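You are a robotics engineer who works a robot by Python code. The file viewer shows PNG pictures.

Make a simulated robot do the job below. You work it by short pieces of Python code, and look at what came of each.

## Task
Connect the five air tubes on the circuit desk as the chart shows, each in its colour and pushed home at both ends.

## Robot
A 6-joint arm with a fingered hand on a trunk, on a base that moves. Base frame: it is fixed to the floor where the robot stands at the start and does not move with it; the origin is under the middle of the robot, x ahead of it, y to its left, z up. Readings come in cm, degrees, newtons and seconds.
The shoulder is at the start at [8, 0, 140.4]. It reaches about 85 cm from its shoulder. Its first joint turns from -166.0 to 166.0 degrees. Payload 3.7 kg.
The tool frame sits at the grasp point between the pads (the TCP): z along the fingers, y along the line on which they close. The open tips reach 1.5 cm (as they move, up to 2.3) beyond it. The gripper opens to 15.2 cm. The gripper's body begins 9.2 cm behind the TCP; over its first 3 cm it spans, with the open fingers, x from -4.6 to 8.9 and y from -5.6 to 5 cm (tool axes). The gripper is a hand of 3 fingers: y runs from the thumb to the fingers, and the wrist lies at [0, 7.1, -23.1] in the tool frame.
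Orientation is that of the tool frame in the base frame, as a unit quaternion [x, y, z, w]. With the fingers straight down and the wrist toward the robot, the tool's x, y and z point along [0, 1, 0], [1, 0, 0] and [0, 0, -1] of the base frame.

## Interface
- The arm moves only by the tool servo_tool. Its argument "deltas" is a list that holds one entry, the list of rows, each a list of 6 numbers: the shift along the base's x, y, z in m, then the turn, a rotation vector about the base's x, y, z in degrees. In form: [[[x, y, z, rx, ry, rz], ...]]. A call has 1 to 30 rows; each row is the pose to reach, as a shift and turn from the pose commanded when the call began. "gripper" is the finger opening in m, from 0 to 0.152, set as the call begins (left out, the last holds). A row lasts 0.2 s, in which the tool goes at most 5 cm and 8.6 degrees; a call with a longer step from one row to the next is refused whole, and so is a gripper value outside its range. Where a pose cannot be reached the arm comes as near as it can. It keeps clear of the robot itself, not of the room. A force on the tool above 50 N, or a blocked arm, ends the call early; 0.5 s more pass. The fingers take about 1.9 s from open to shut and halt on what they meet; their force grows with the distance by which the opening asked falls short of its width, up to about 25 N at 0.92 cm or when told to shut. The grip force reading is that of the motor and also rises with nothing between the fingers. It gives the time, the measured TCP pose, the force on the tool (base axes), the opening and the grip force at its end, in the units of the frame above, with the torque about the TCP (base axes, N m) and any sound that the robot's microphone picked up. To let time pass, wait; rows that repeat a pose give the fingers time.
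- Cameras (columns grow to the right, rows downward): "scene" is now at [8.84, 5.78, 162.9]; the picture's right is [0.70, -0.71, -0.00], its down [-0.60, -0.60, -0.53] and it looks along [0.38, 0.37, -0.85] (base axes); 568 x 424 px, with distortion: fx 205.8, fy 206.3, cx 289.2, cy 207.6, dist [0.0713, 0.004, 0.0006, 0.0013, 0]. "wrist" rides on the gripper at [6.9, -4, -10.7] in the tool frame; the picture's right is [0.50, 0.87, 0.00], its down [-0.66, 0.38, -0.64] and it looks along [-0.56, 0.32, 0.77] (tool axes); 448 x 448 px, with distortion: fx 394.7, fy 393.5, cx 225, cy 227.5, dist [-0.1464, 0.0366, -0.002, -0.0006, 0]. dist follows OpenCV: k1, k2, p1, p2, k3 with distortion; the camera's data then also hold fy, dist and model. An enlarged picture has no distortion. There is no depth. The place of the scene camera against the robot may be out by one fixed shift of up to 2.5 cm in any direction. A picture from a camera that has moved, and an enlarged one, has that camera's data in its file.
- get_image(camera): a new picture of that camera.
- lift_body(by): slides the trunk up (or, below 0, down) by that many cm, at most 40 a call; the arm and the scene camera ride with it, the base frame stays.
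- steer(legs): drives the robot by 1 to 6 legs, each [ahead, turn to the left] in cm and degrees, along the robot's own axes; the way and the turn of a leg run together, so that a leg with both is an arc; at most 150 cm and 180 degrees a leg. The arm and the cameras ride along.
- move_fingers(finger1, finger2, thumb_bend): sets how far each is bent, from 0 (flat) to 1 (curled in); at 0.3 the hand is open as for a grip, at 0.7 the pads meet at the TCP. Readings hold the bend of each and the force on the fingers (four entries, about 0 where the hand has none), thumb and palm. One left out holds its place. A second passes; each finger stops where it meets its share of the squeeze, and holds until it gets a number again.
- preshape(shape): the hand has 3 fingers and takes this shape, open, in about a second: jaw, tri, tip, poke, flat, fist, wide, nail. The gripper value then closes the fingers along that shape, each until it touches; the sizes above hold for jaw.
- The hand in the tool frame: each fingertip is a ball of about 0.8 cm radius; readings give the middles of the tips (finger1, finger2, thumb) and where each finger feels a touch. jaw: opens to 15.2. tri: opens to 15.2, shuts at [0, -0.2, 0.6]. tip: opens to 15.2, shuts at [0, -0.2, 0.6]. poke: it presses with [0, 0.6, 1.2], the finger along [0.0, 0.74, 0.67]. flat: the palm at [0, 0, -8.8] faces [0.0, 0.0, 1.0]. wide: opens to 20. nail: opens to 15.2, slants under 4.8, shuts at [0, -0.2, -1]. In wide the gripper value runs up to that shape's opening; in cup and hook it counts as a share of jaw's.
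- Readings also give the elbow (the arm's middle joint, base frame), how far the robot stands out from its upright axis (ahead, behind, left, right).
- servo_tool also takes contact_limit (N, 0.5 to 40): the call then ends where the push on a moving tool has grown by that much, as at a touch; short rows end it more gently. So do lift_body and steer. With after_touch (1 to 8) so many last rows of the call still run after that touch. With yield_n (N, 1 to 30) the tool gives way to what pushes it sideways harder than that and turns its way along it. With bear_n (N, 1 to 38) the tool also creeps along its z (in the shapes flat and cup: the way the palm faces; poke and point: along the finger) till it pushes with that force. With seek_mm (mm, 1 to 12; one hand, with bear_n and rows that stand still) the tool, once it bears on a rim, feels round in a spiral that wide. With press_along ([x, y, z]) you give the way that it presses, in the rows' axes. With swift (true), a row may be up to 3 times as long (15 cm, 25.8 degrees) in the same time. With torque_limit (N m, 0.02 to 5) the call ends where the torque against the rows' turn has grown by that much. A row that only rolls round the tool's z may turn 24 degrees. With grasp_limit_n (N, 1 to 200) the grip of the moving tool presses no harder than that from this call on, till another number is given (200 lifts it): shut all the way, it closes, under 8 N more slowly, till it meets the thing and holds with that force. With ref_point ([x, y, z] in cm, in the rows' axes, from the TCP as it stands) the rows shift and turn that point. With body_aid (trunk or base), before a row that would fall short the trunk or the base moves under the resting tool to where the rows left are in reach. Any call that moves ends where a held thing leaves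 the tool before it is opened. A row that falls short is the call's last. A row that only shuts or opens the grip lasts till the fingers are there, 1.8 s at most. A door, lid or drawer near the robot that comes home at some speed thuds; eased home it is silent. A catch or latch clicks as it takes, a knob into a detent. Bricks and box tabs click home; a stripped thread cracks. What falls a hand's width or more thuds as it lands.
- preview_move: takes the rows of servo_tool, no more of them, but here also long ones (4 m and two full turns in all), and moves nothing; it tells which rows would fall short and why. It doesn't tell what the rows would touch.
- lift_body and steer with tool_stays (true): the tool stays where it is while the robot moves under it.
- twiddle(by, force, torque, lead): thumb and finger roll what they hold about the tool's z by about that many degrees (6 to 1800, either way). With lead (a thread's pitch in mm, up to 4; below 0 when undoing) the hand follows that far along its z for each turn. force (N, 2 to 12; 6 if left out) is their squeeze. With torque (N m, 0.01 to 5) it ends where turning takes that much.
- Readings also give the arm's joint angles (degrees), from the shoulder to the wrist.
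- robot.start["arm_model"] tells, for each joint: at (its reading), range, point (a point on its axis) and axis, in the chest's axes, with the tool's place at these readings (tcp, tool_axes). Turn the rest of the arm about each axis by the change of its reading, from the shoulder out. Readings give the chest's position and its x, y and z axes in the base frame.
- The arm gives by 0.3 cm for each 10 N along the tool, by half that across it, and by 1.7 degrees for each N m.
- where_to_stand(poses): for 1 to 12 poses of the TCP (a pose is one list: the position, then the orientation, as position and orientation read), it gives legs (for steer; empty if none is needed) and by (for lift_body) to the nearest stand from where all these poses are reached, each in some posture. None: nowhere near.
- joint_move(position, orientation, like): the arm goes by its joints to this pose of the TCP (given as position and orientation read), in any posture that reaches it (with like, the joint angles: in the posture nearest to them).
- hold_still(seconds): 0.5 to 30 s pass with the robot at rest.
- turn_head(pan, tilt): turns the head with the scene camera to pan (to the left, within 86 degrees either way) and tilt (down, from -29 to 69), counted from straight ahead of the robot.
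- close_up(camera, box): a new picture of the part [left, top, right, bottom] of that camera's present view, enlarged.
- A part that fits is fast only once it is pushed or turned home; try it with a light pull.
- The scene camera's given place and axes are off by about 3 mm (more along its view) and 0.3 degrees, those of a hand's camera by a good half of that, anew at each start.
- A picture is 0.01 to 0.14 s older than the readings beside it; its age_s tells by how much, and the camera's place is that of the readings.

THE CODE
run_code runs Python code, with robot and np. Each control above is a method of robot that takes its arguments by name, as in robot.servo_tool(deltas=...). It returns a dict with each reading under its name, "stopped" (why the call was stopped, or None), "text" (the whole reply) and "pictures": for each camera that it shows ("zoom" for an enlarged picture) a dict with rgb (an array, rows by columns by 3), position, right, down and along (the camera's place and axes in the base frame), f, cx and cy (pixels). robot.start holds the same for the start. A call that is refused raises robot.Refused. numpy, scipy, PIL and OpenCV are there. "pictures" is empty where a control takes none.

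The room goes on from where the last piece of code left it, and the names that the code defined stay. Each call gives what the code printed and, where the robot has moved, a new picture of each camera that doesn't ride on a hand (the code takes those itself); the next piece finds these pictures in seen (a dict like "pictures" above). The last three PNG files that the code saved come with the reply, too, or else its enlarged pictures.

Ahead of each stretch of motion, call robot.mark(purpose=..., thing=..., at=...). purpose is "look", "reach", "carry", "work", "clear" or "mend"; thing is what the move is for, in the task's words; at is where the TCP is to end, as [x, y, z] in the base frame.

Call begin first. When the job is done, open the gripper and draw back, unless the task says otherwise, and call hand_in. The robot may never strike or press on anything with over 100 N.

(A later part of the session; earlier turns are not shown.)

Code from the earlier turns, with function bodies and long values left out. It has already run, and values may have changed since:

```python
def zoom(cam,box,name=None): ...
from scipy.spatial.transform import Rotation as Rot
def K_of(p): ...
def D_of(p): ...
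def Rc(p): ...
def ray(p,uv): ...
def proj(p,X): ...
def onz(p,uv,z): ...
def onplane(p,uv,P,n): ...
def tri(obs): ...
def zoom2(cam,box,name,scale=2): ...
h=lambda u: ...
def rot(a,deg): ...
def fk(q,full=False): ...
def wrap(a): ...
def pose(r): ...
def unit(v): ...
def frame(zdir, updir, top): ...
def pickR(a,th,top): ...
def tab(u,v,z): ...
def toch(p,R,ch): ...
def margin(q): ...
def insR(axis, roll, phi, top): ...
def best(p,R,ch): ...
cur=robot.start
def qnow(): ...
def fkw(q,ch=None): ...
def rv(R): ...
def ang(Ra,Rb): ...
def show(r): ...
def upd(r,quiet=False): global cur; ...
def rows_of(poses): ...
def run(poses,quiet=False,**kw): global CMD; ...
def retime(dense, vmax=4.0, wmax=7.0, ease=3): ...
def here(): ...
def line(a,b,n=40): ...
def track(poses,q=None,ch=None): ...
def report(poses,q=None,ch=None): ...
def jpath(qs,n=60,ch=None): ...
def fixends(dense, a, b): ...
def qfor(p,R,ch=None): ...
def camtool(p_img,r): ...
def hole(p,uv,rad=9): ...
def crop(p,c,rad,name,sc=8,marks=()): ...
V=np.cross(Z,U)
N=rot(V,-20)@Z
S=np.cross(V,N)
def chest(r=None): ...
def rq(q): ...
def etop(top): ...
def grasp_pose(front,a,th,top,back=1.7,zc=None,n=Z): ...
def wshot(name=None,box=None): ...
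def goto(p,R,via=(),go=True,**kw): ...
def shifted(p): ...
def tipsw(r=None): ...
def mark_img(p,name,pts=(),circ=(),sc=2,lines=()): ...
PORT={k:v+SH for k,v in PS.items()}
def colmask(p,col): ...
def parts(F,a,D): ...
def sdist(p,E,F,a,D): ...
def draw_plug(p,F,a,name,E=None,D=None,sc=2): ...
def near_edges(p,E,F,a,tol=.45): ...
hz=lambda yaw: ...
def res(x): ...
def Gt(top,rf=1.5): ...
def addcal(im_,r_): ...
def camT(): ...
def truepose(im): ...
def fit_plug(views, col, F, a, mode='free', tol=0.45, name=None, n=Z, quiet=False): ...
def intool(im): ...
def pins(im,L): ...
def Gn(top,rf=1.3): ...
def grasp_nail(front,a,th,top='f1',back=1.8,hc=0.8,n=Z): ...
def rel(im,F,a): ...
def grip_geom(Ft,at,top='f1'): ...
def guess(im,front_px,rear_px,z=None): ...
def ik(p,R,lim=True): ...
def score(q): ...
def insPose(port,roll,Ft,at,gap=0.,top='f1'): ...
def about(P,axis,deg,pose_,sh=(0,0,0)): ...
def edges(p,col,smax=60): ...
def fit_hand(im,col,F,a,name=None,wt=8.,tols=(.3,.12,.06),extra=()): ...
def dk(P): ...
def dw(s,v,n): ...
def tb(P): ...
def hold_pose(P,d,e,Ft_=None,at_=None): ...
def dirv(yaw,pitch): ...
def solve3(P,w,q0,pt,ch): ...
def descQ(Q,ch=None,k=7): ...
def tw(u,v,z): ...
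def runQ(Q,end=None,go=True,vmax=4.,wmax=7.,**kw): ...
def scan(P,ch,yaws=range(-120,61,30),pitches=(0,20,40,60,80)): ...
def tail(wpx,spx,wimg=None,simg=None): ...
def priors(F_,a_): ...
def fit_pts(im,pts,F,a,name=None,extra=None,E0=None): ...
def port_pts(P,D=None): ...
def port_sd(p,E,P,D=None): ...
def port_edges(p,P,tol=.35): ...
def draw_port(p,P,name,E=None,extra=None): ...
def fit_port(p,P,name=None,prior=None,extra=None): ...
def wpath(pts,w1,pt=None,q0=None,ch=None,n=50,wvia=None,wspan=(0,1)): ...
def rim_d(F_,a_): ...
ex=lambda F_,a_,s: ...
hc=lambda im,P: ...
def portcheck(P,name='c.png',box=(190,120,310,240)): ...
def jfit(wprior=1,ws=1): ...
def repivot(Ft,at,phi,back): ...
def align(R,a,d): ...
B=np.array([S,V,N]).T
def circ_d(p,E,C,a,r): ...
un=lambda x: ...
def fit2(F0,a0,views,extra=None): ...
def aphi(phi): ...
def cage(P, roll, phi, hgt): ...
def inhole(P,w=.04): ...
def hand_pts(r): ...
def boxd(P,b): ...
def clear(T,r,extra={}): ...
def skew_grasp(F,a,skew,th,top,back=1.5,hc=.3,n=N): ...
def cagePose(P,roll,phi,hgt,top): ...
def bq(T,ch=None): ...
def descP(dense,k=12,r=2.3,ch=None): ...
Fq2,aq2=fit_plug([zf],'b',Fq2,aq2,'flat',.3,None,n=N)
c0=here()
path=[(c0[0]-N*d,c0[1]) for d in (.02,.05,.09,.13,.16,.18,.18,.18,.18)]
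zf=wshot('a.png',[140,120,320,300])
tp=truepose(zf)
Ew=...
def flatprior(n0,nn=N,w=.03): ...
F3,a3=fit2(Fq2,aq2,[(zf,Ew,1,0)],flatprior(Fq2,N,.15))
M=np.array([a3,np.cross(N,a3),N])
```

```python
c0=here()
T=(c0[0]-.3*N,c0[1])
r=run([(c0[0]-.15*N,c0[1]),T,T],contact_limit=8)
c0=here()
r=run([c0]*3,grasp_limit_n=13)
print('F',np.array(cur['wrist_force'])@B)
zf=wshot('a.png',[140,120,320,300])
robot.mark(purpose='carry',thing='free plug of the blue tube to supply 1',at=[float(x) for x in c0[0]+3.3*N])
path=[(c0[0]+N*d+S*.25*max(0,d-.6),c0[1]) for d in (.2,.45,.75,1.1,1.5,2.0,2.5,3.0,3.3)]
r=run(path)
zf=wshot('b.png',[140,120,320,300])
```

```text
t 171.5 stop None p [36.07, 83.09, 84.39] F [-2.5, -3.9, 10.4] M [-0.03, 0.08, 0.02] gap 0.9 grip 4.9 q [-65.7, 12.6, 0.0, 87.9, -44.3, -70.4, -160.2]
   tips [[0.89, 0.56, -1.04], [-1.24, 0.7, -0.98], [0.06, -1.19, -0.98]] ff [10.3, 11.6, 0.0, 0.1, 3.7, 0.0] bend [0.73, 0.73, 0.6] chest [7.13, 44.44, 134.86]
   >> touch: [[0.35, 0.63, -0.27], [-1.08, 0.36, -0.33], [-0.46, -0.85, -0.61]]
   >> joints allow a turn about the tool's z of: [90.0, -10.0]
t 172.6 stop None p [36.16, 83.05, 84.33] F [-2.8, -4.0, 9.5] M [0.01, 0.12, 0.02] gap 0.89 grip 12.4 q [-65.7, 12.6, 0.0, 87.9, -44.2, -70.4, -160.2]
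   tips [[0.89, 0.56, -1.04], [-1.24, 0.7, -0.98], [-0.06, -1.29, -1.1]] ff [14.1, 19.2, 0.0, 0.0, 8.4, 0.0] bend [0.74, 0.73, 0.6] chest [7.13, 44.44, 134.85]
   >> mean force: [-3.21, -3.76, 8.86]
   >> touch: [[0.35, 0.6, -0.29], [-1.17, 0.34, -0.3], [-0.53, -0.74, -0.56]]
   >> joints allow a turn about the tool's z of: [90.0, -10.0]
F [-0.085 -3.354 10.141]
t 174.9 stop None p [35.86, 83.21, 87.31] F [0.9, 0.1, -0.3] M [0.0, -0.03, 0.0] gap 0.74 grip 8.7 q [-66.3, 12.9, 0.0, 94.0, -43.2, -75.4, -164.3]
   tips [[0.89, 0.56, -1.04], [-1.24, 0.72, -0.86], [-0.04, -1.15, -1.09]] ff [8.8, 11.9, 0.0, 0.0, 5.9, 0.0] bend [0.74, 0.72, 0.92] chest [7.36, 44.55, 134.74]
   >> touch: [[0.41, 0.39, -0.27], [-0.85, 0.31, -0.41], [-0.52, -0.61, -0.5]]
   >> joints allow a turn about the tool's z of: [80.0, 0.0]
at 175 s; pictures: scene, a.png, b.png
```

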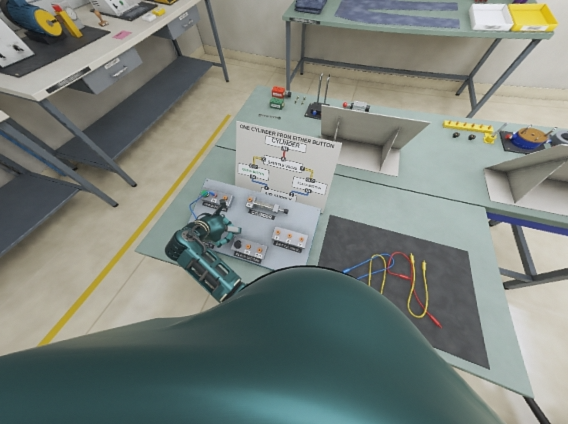

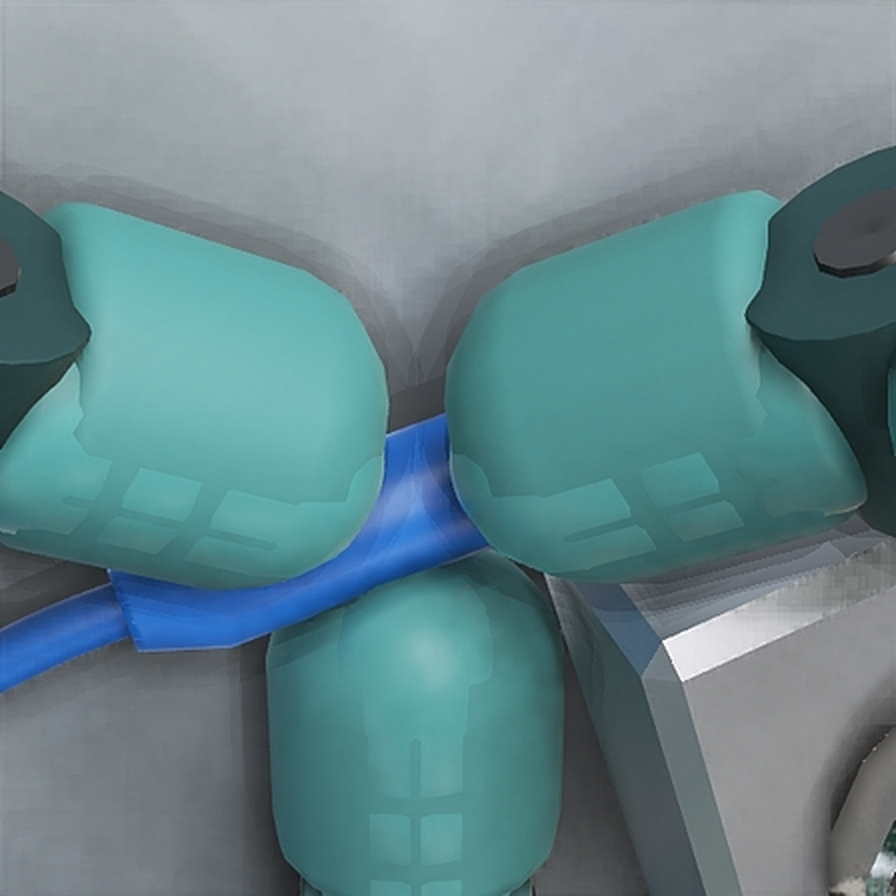

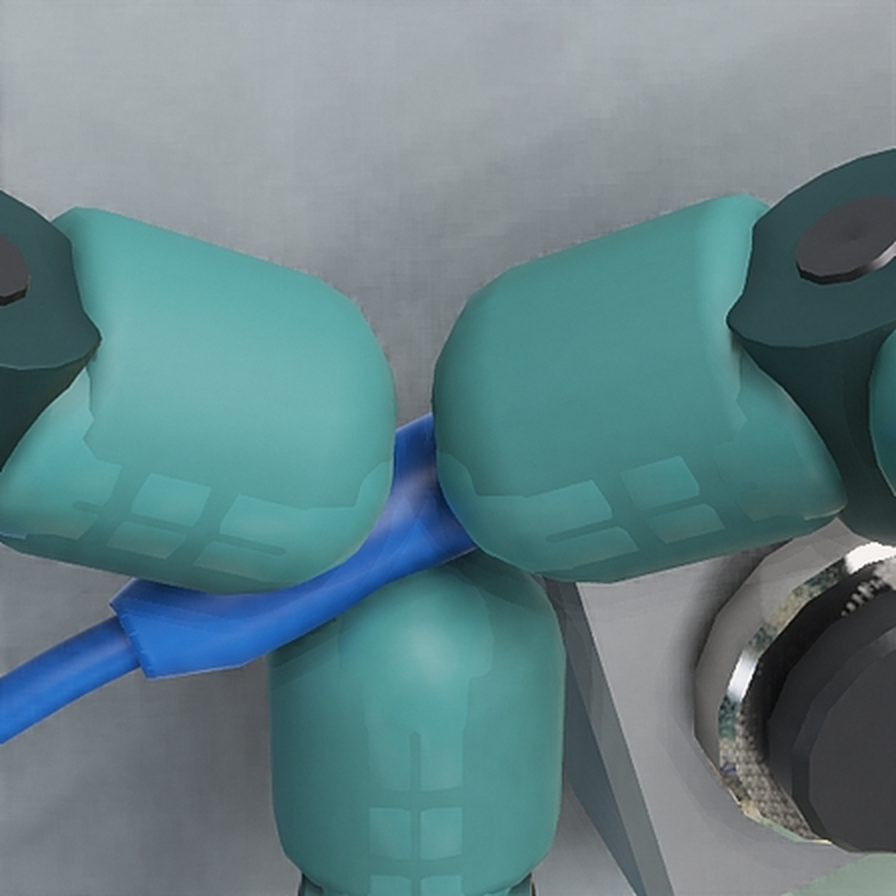

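```python
zt=intool(zf)
Ew=np.array([h(u) for u in [(398,429),(415,420),(431,412),(132,579),(121,592),(111,605),(128,640),(148,677),(195,672),(243,665),(268,652),(330,621),(400,585),(470,549)]])
def touchprior(w=.08):
    T_=[np.array(t) for t in cur['touch'] if isinstance(t,(list,tuple))]
    return lambda F_,a_:[(np.linalg.norm(np.cross(t-F_,a_))-.48)/w for t in T_]
F0=tp[1].T@(F3-tp[0]);a0=tp[1].T@a3
Ft,at=fit2(F0,a0,[(zt,Ew,1,0)],touchprior());draw_plug(zt,Ft,at,'a.png',Ew);grip_geom(Ft,at)
```

```text
[-0.8 -0.5 -0.4  0.  -0.8  0.  -0.8 -0.4 -0.3 -0.  -0.3 -0.2 -0.6 -1.   0.   0.   0.   0.5 -0.9  0.1] sd [0.009 0.069 0.044 0.041 0.027]
plug in tool [-0.011  0.563 -0.003] [0.66  0.643 0.388] phi 67.2 lat 0.49 yaw 13.0
   f1 (fwd,lat,up) [0.191 0.132 1.354]
   f2 (fwd,lat,up) [-1.043  1.08  -0.12 ]
   th (fwd,lat,up) [-1.542 -0.721  1.104]
   touch f1 [ 0.063 -0.176  0.493]
   touch f2 [-0.875  0.378 -0.159]
   touch th [-1.283 -0.407  0.265]
at 175 s; pictures: a.png
```

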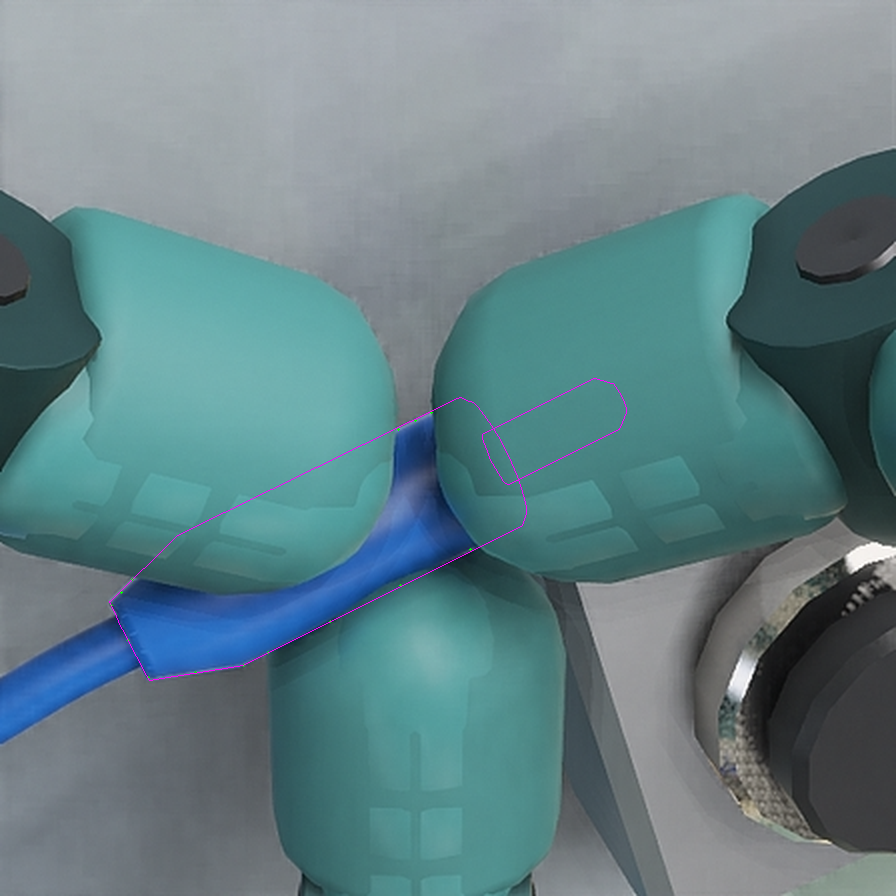

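```python
c0=here()
T=(c0[0]+.8*S+.5*V,c0[1])
r=run(line(c0,T,6)[1:],grasp_limit_n=16)
zf=wshot('a.png',[140,120,320,300])
```

```text
t 176.4 stop None p [36.46, 83.69, 87.65] F [-0.5, 0.5, 0.8] M [0.02, 0.0, 0.03] gap 0.74 grip 11.1 q [-65.5, 14.2, 0.0, 92.7, -42.8, -74.9, -164.9]
   tips [[0.86, 0.46, -1.02], [-1.24, 0.72, -0.86], [-0.04, -1.15, -1.09]] ff [11.1, 13.7, 0.1, 0.0, 5.9, 0.0] bend [0.74, 0.72, 0.92] chest [7.36, 44.56, 134.74]
   >> touch: [[0.39, 0.55, -0.37], [-0.81, 0.31, -0.41], [-0.41, -0.56, -0.53]]
   >> joints allow a turn about the tool's z of: [90.0, 0.0]
at 176 s; pictures: scene, a.png
```

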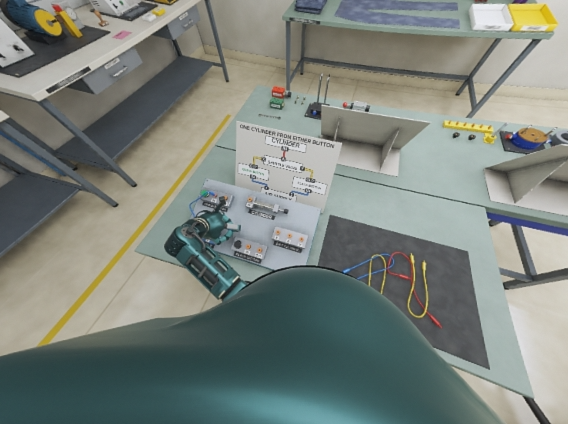

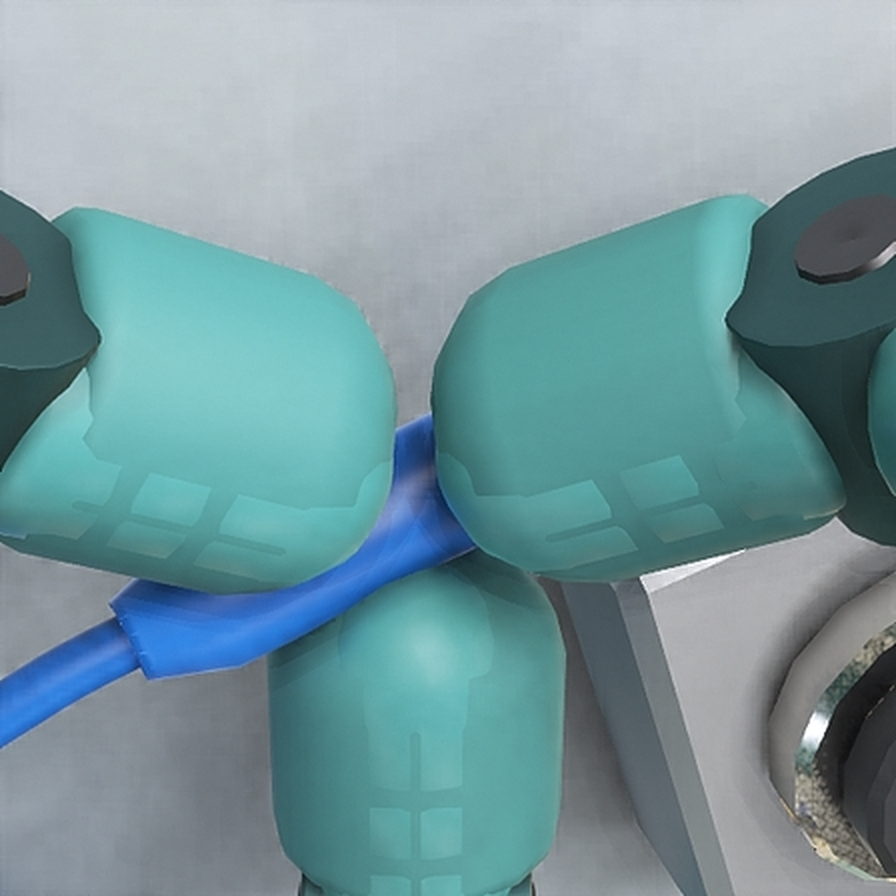

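```python
tp=truepose(zf)
Rn=rot(N,-12)@tp[1]
aw=Rn@at;print('plug dir',aw@B)
fw=unit(aw-(aw@N)*N);lw=np.cross(N,fw)
C2=PORT['s2']+.12*N
PIN=Ft-1.1*at
anv=C2+.62*fw+.15*lw      # where the sleeve's rear edge is to rest
TA=(anv+.5*N-Rn@(Ft-2.15*at),Rn)
TAh=(TA[0]+.7*N,Rn)
print(bq(TAh),clear((TA[0]-.7*N,Rn),1.15))
mid=(here()[0]*.75+TAh[0]*.25+2.2*N,line(here(),TAh,5)[1][1])
from scipy.interpolate import PchipInterpolator,CubicSpline
def spl(Ts,n=60):
    P_=np.array([t[0] for t in Ts]);d=np.r_[0,np.cumsum([max(np.linalg.norm(b[0]-a[0]),ang(a[1],b[1])/4)**.7+1e-6 for a,b in zip(Ts,Ts[1:])])]
    sp=PchipInterpolator(d,P_@B);from scipy.spatial.transform import RotationSpline
    rs=RotationSpline(d,Rot.from_matrix([t[1] for t in Ts]))
    return [(B@sp(x),rs(x).as_matrix()) for x in np.linspace(0,d[-1],n)]
dense=spl([here(),mid,TAh]);path=retime(dense,1.3,5,2);report(path)
for T in path: print(np.round(dk(T[0]+T[1]@Ft),1),clear(T,1.15)[:2])
```

```text
plug dir [-0.191 -0.98  -0.062]
(27, (-74, 24, 78, -50, -83, -145)) [(0.19, 'tht', 's2'), (0.22, 'f2t', 's2'), (0.45, 'f2d', 's2')]
9 rows; qmin [ -74.   14.   78.  -50.  -83. -165.] qmax [ -66.   24.   95.  -43.  -76. -145.] end [ -74.   24.   78.  -50.  -83. -145.] maxstep 4.1
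[ 9.  29.9  4.1] [(1.77, 'f2t', 'blk'), (1.97, 'f2d', 'blk')]
[ 8.8 30.1  4.8] [(2.42, 'f2t', 'blk'), (2.7, 'f2d', 'blk')]
[ 8.4 30.7  5.9] [(3.49, 'f2k', 'sup'), (3.57, 'f2t', 'blk')]
[ 7.7 31.6  6.4] [(3.43, 'f2k', 'sup'), (3.79, 'f2k', 's2')]
[ 6.9 32.7  6.3] [(2.88, 'f2k', 's2'), (3.25, 'f2k', 'sup')]
[ 6.2 33.8  6.1] [(2.14, 'f2k', 's2'), (2.67, 'f2d', 's2')]
[ 5.4 34.8  5.8] [(1.84, 'f2k', 's2'), (1.86, 'f2d', 's2')]
[ 5.  35.5  5.5] [(1.43, 'f2t', 's2'), (1.44, 'tht', 's2')]
[ 4.8 35.8  5.4] [(1.18, 'tht', 's2'), (1.2, 'f2t', 's2')]
at 176 s; pictures: none, as the robot has not moved
```

```python
robot.mark(purpose='carry',thing='free plug of the blue tube to supply 1',at=[float(x) for x in TAh[0]])
r=run(path,contact_limit=8)
zf=wshot('a.png',[100,100,340,340]);tp=truepose(zf)
print('err',(tp[0]-TAh[0])@B)
draw_port(zf,C2,'b.png',None,(tp[0]+tp[1]@Ft,tp[1]@at))
zs=zoom2('scene',[170,200,240,260],'c.png')
```

```text
t 180.5 stop None p [30.95, 88.51, 87.78] F [-0.8, -0.6, -1.6] M [0.02, 0.01, 0.0] gap 0.73 grip 10.8 q [-73.8, 24.3, 0.0, 77.8, -50.6, -82.9, -145.6]
   tips [[0.86, 0.46, -1.02], [-1.18, 0.67, -0.98], [0.02, -1.09, -0.95]] ff [12.2, 14.9, 0.0, 0.1, 5.1, 0.0] bend [0.74, 0.72, 0.61] chest [7.35, 44.57, 134.74]
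   >> touch: [[0.42, 0.48, -0.34], [-0.74, 0.37, -0.4], [-0.49, -0.56, -0.67]]
   >> joints allow a turn about the tool's z of: [80.0, -20.0]
err [ 0.021  0.12  -0.019]
at 180 s; pictures: scene, a.png, b.png, c.png
```

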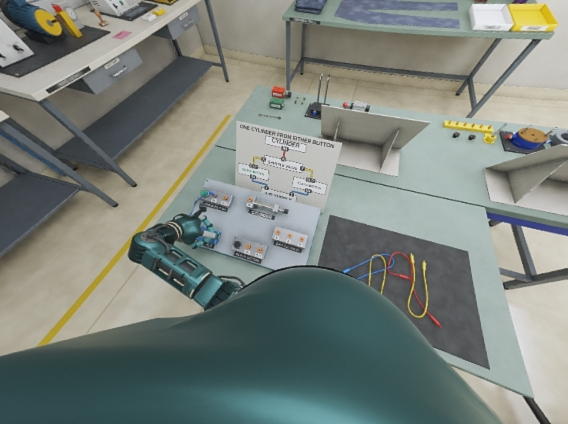

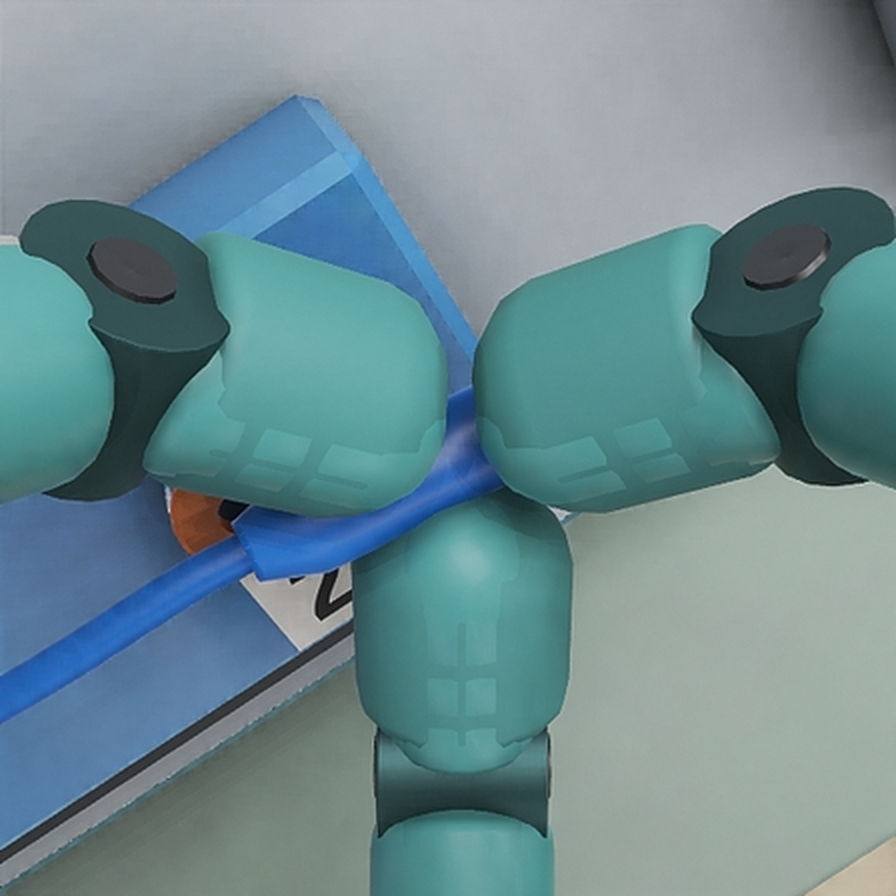

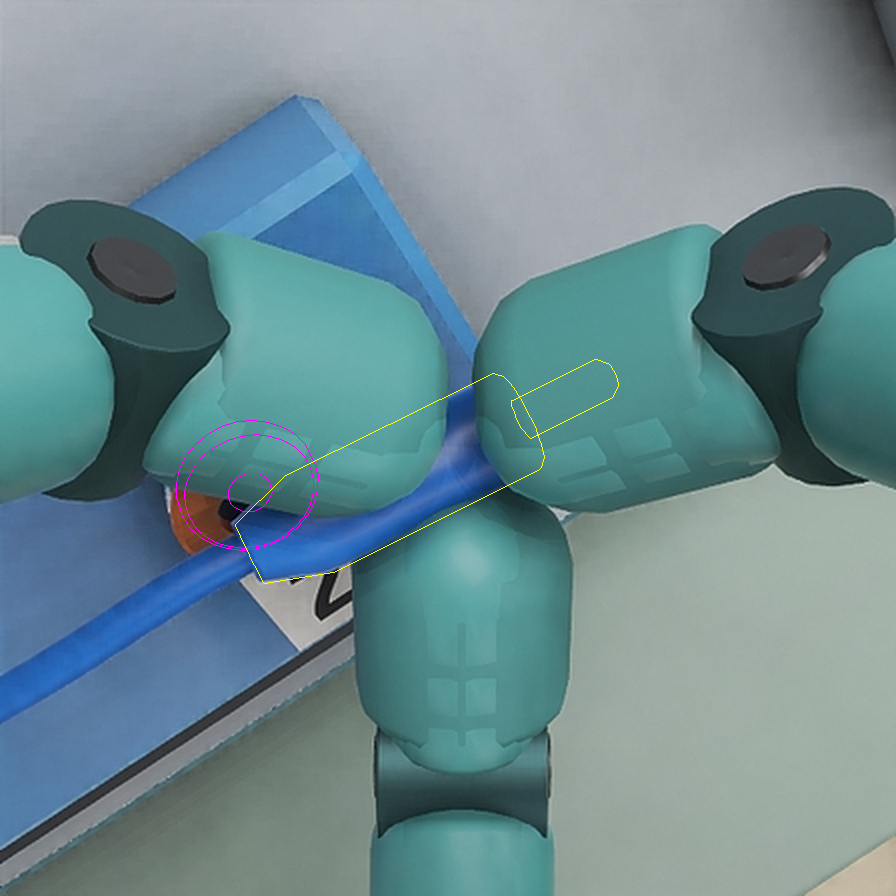

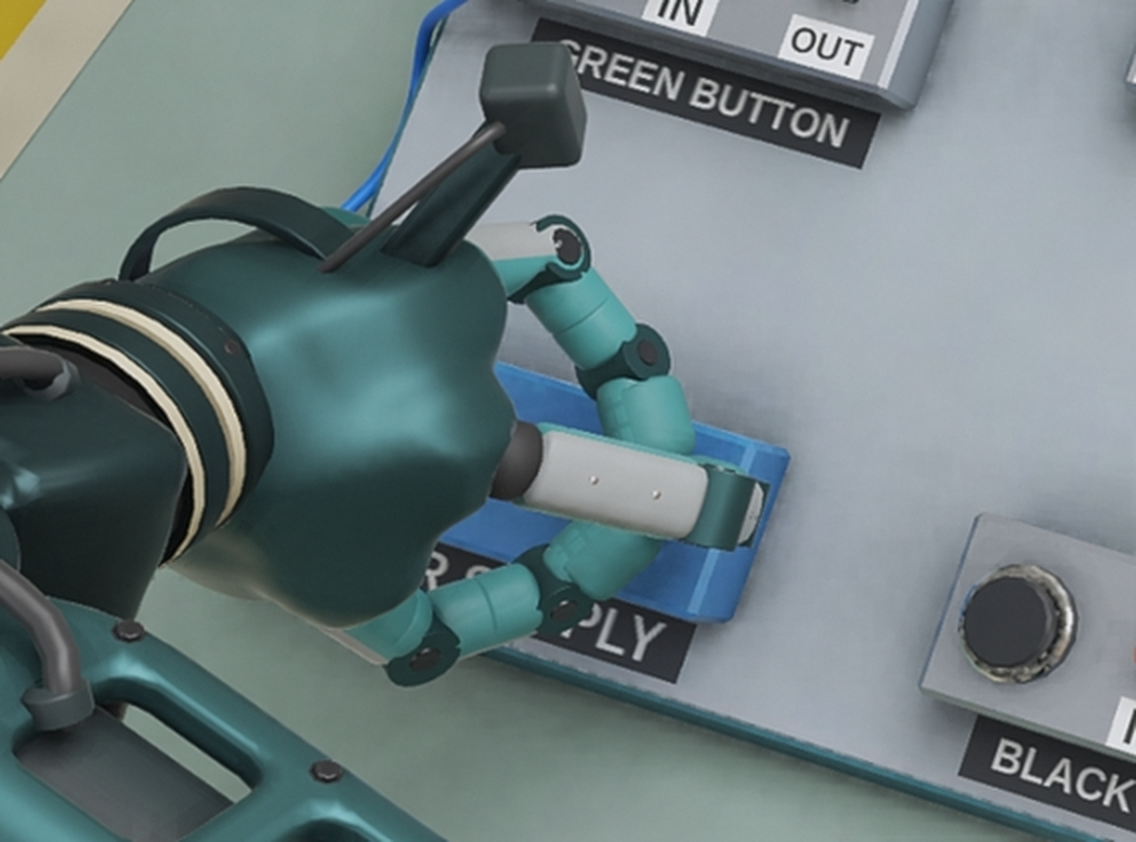

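```python
zp=wshot(None,[130,210,200,280])
C2f=fit_port(zp,C2+(onplane(zf,h((240,512)),C2,N)-onplane(zf,h((249,493)),C2,N)),'b.png',prior=.15);print((C2f-C2)@B)
anv=C2f+.62*fw+.12*lw
TA=(anv+.5*N-Rn@(Ft-2.15*at),Rn);print((TA[0]-tp[0])@B)
CMD=tp
path=line(tp,(TA[0]+.15*N,Rn),4)[1:]+[(TA[0]-d*N,Rn) for d in (.05,.2,.35,.5,.65,.8)]
robot.mark(purpose='work',thing='tip the blue plug nose-down in the fingers',at=[float(x) for x in path[-1][0]])
r=run(path,contact_limit=9)
print('F',np.array(cur['wrist_force'])@B)
zf=wshot('a.png',[100,100,340,340]);tp=truepose(zf);print((tp[0]-TA[0])@B)
```

```text
port [30.384 91.27  86.885] moved [-0.037 -0.027  0.03 ] n 15 rms 0.82 sd 0.150
[-0.155  0.172  0.042]
[-0.205  0.058 -0.639]
t 182.8 stop None p [31.04, 88.67, 86.51] F [-1.0, -3.5, 4.5] M [0.1, 0.03, 0.04] gap 0.79 grip 16.0 q [-73.5, 24.3, 0.0, 75.1, -50.7, -81.0, -143.0]
   tips [[0.86, 0.46, -1.02], [-1.18, 0.67, -0.98], [-0.02, -0.98, -1.13]] ff [13.4, 18.4, 0.0, 0.0, 13.4, 0.0] bend [0.74, 0.73, 0.93] chest [7.13, 44.41, 134.69]
   >> touch: [[0.34, 0.39, -0.32], [-0.8, 0.34, -0.59], [-0.51, -0.61, -0.83]]
   >> joints allow a turn about the tool's z of: [70.0, -20.0]
F [-0.044 -3.227  4.805]
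[-0.127 -0.124 -0.603]
at 183 s; pictures: scene, b.png, a.png
```

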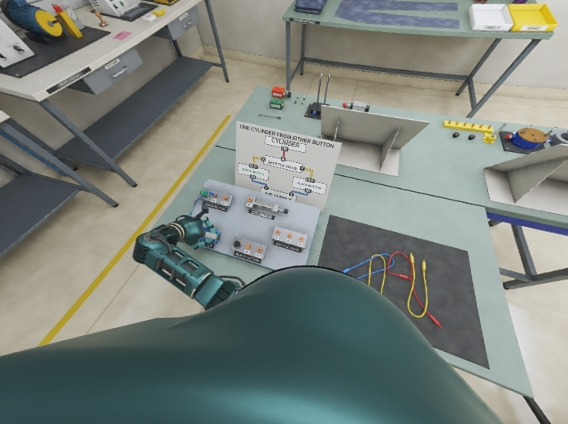

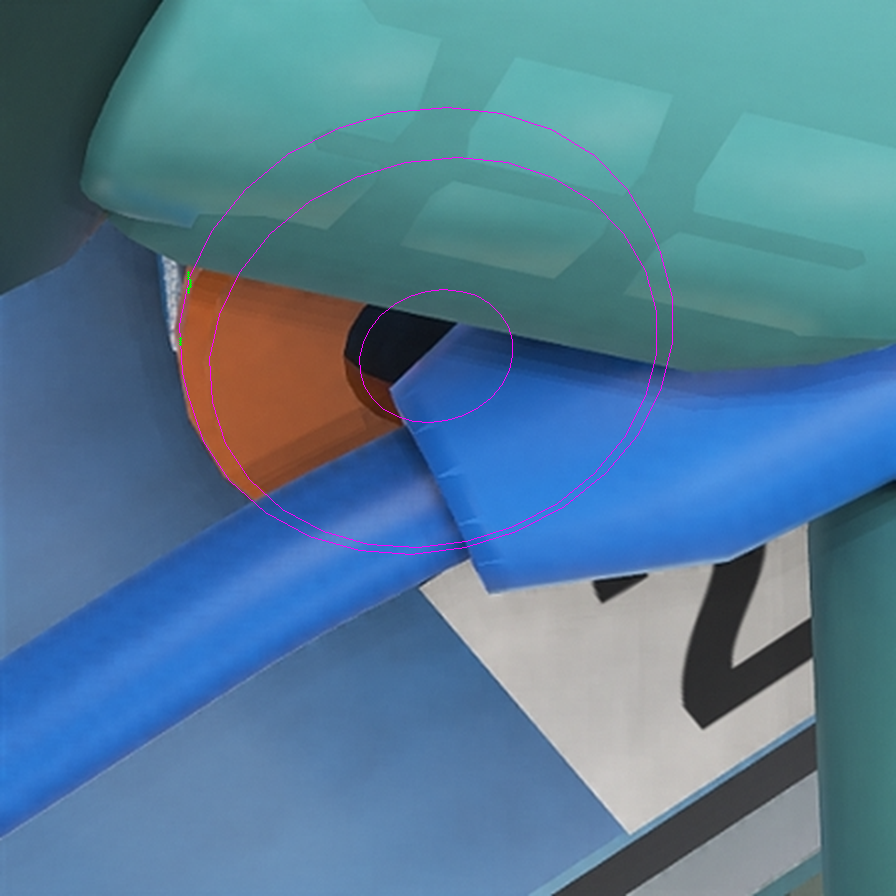

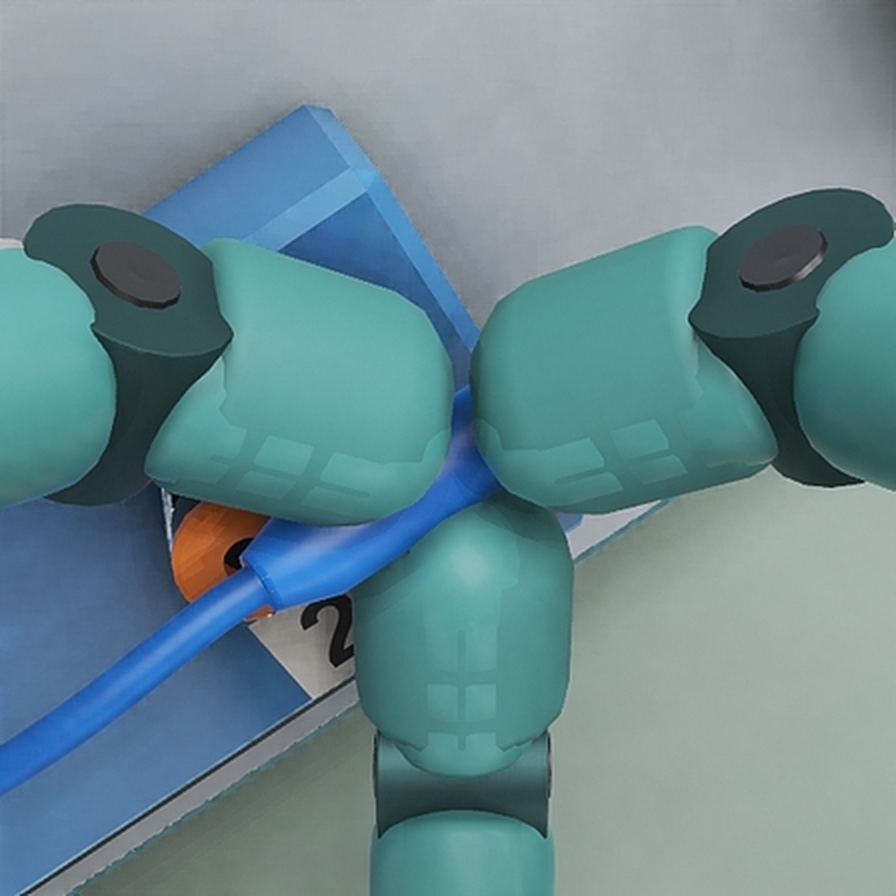

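```python
zt=intool(zf)
Ew=np.array([h(u) for u in [(456,392),(469,385),(272,519),(256,537),(241,556),(276,610),(310,602),(345,593),(357,586),(400,556),(445,523),(497,488)]])
Ft1,at1=fit2(Ft,at,[(zt,Ew,1,0)],touchprior());draw_plug(zt,Ft1,at1,'a.png',Ew);grip_geom(Ft1,at1)
print('front',dk(tp[0]+tp[1]@Ft1),'tip',dk(tp[0]+tp[1]@(Ft1+.98*at1)),(tp[1]@at1)@B,dk(C2f))
```

```text
[-0.5 -1.  -0.5  0.   0.1  0.  -0.2  0.2  0.3 -0.2 -1.3 -1.4  0.   0.   0.   0.5 -0.5 -0.1] sd [0.029 0.073 0.077 0.056 0.06 ]
plug in tool [-0.053  0.487  0.004] [0.592 0.582 0.557] phi 56.1 lat 0.45 yaw 11.9
   f1 (fwd,lat,up) [-0.046 -0.092  1.368]
   f2 (fwd,lat,up) [-1.109  1.02   0.012]
   th (fwd,lat,up) [-1.466 -0.81   0.796]
   touch f1 [-0.004 -0.149  0.496]
   touch f2 [-0.859  0.438 -0.051]
   touch th [-1.374 -0.385  0.269]
front [ 4.54  35.875  4.109] tip [ 4.369 34.944  3.858] [-0.174 -0.951 -0.257] [ 5.036 38.668  4.38 ]
at 183 s; pictures: a.png
```

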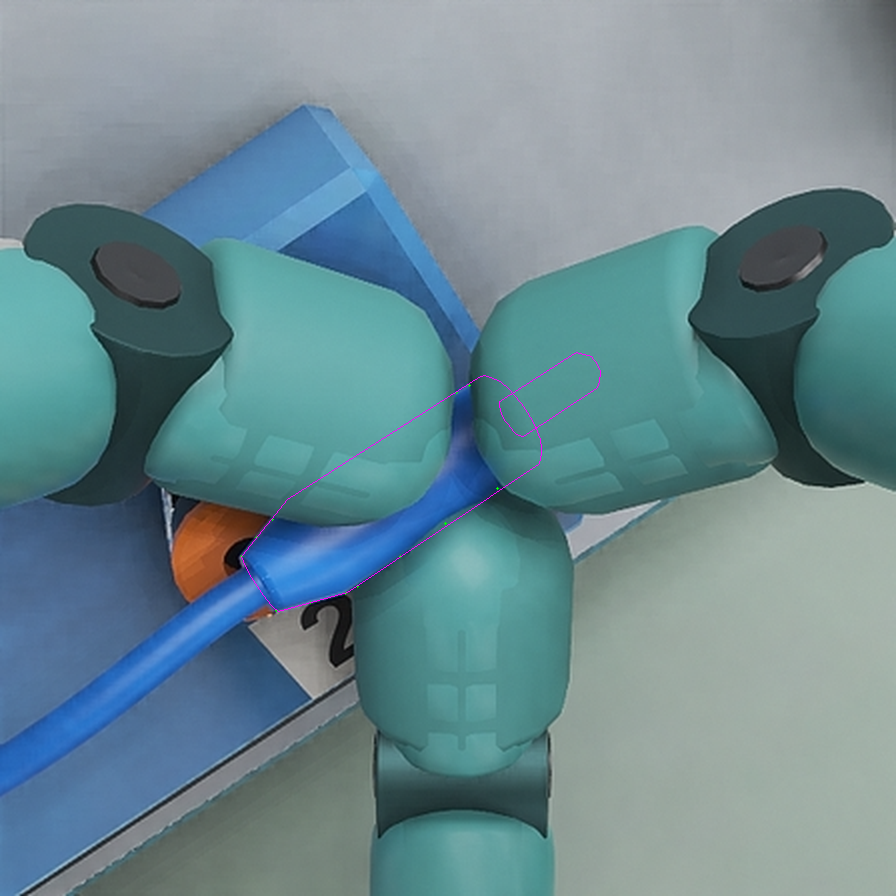

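```python
c0=here()
path=[(c0[0]-d*N+.05*d*V,c0[1]) for d in (.15,.3,.45,.58,.68)]
r=run(path+[path[-1]],contact_limit=7)
print('F',np.array(cur['wrist_force'])@B)
zf=wshot('a.png',[150,150,300,300]);tp=truepose(zf);print((tp[0]-TA[0])@B)
```

```text
t 184.5 stop None p [31.18, 88.6, 86.21] F [-1.7, -4.9, 8.9] M [0.17, 0.06, 0.05] gap 0.82 grip 15.9 q [-73.2, 24.3, 0.0, 74.1, -50.8, -79.9, -142.2]
   tips [[0.82, 0.47, -1.07], [-1.2, 0.67, -1.12], [-0.03, -0.97, -1.11]] ff [11.9, 23.3, 0.0, 0.1, 15.6, 0.1] bend [0.74, 0.73, 0.94] chest [7.25, 44.28, 134.74]
   >> touch: [[0.32, 0.17, -0.35], [-0.83, 0.23, -0.84], [-0.38, -0.63, -1.08]]
   >> joints allow a turn about the tool's z of: [70.0, -20.0]
F [ 0.552 -4.457  9.27 ]
[-0.108 -0.346 -1.09 ]
at 184 s; pictures: scene, a.png
```

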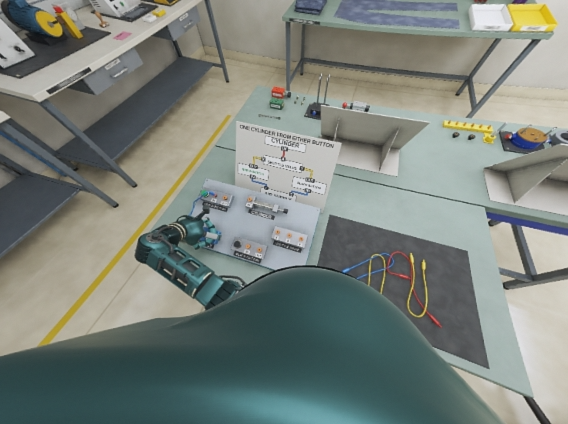

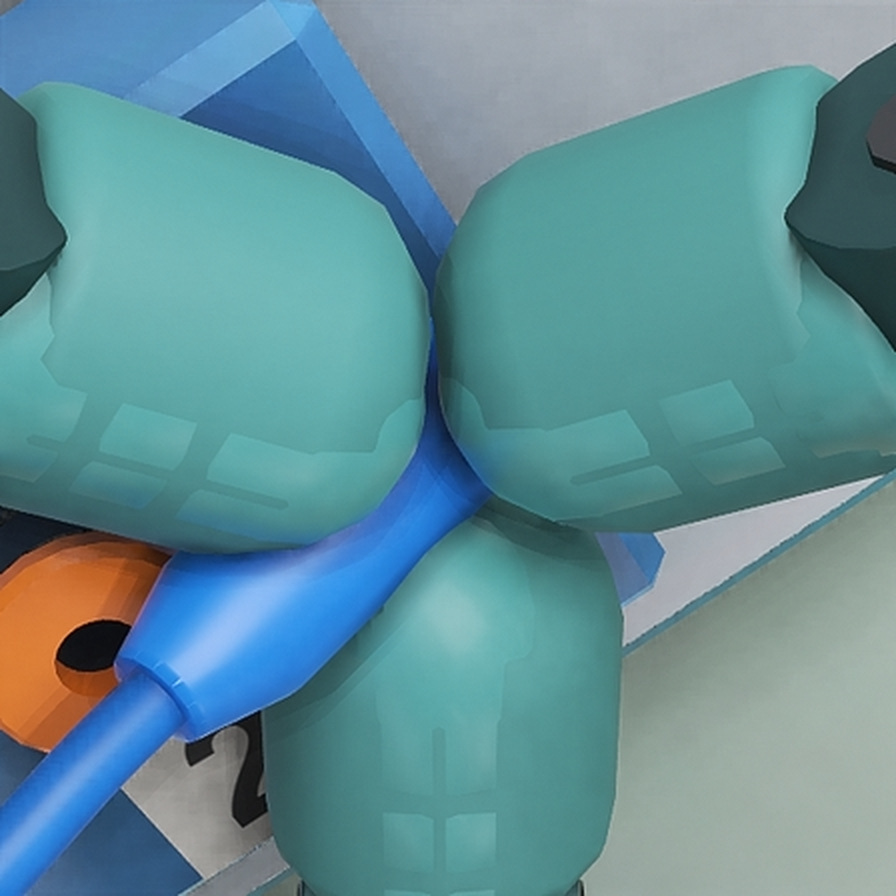

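```python
c0=here()
T=(c0[0]+3.6*N+.3*V,c0[1])
robot.mark(purpose='carry',thing='free plug of the blue tube to supply 1',at=[float(x) for x in T[0]])
r=run(retime(line(c0,T),1.0,5,2))
zf=wshot('a.png',[150,150,300,300]);tp=truepose(zf)
zs=zoom2('scene',[160,175,250,265],'c.png')
```

```text
t 186.2 stop None p [30.11, 88.86, 89.2] F [-0.4, -0.5, -0.5] M [-0.02, 0.0, -0.02] gap 0.7 grip 16.0 q [-74.8, 25.0, 0.0, 79.6, -50.6, -85.3, -146.3]
   tips [[0.82, 0.47, -1.07], [-1.09, 0.75, -1.15], [0.01, -1.18, -1.08]] ff [12.0, 14.9, 0.0, 0.0, 7.7, 0.0] bend [0.75, 0.73, 0.92] chest [7.2, 44.49, 134.9]
   >> touch: [[0.37, 0.08, -0.3], [-0.9, 0.25, -0.82], [-0.36, -0.73, -0.97]]
   >> joints allow a turn about the tool's z of: [60.0, -20.0]
at 186 s; pictures: scene, a.png, c.png
```

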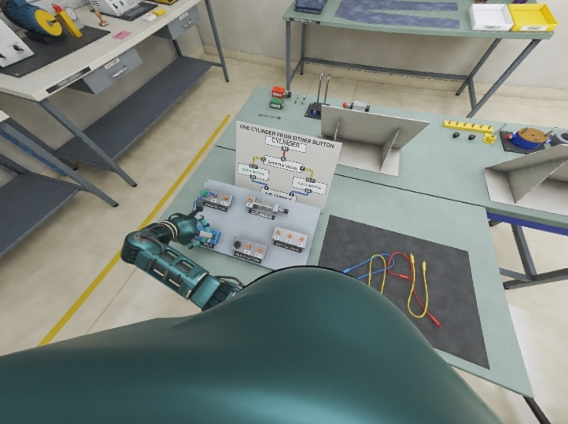

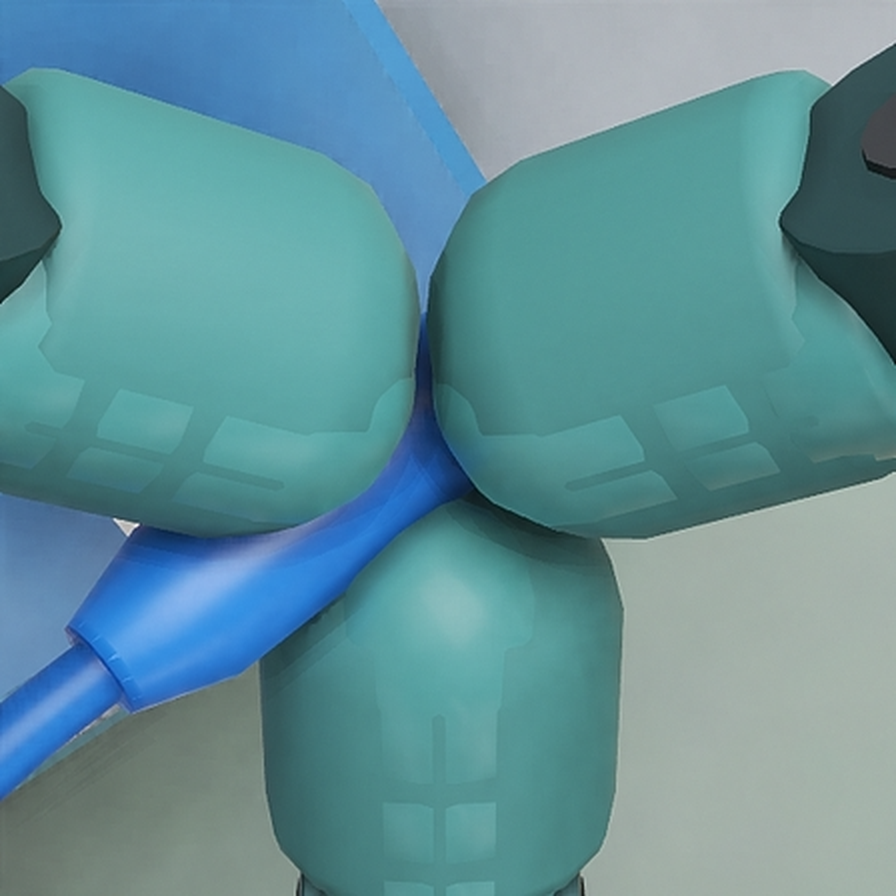

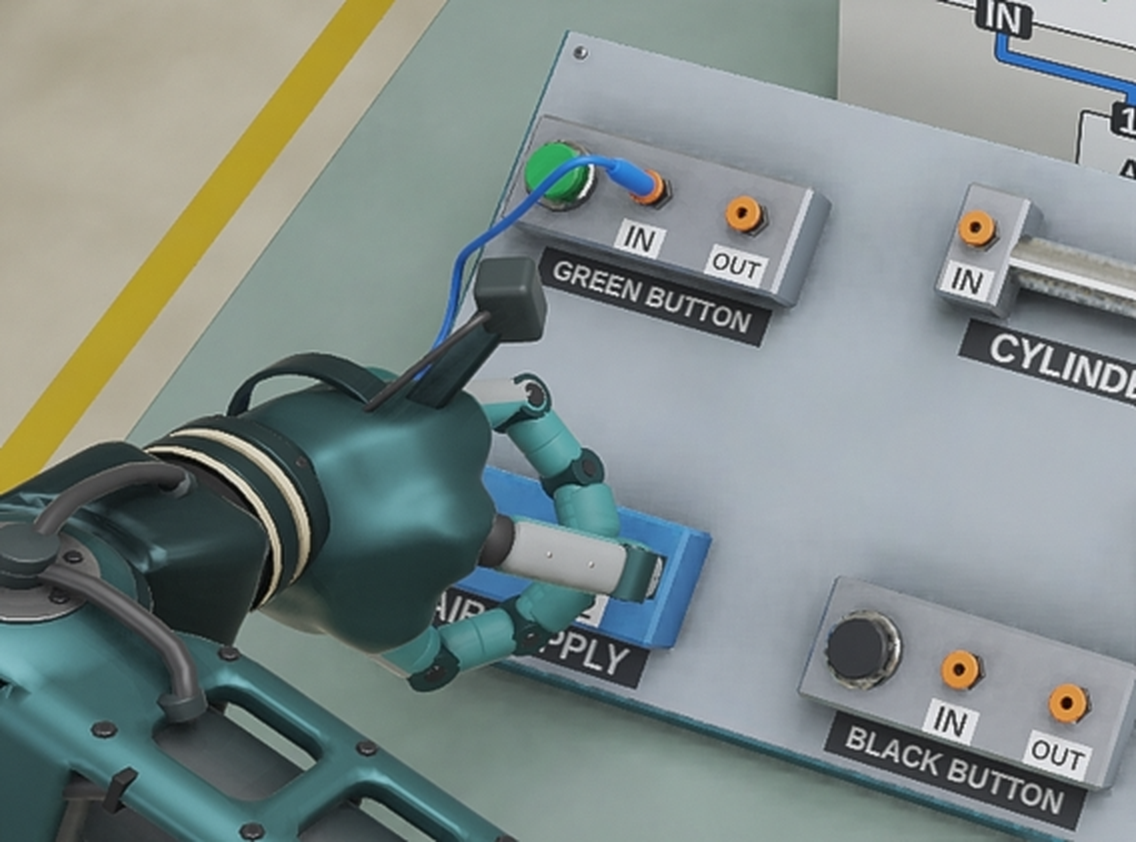

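```python
zt=intool(zf)
z2=wshot('b.png',[155,225,235,305]);z3=wshot('c.png',[205,185,245,245])
Ew=np.array([h(u) for u in [(424,313),(134,527),(102,575),(66,631),(72,645),(122,702),(134,712),(190,691),(244,670),(260,657),(300,624),(345,590),(470,490)]])
Ft1,at1=fit2(Ft1,at1,[(zt,Ew,1,0)],touchprior());draw_plug(zt,Ft1,at1,'a.png',Ew);grip_geom(Ft1,at1)
```

```text
[-2.7  0.3 -0.8  0.3 -0.4 -0.1  0.2  0.  -0.1 -0.2 -0.8 -0.2 -0.7  0.   0.   0.   0.1  0.7  2.3] sd [0.013 0.045 0.044 0.066 0.063]
plug in tool [-0.03   0.286 -0.099] [0.671 0.503 0.546] phi 56.9 lat 0.26 yaw 5.7
   f1 (fwd,lat,up) [ 0.133 -0.086  1.294]
   f2 (fwd,lat,up) [-1.051  1.106  0.34 ]
   th (fwd,lat,up) [-1.245 -1.092  0.609]
   touch f1 [ 0.055 -0.336  0.356]
   touch f2 [-0.995  0.527  0.102]
   touch th [-1.207 -0.546  0.38 ]
at 186 s; pictures: b.png, c.png, a.png
```

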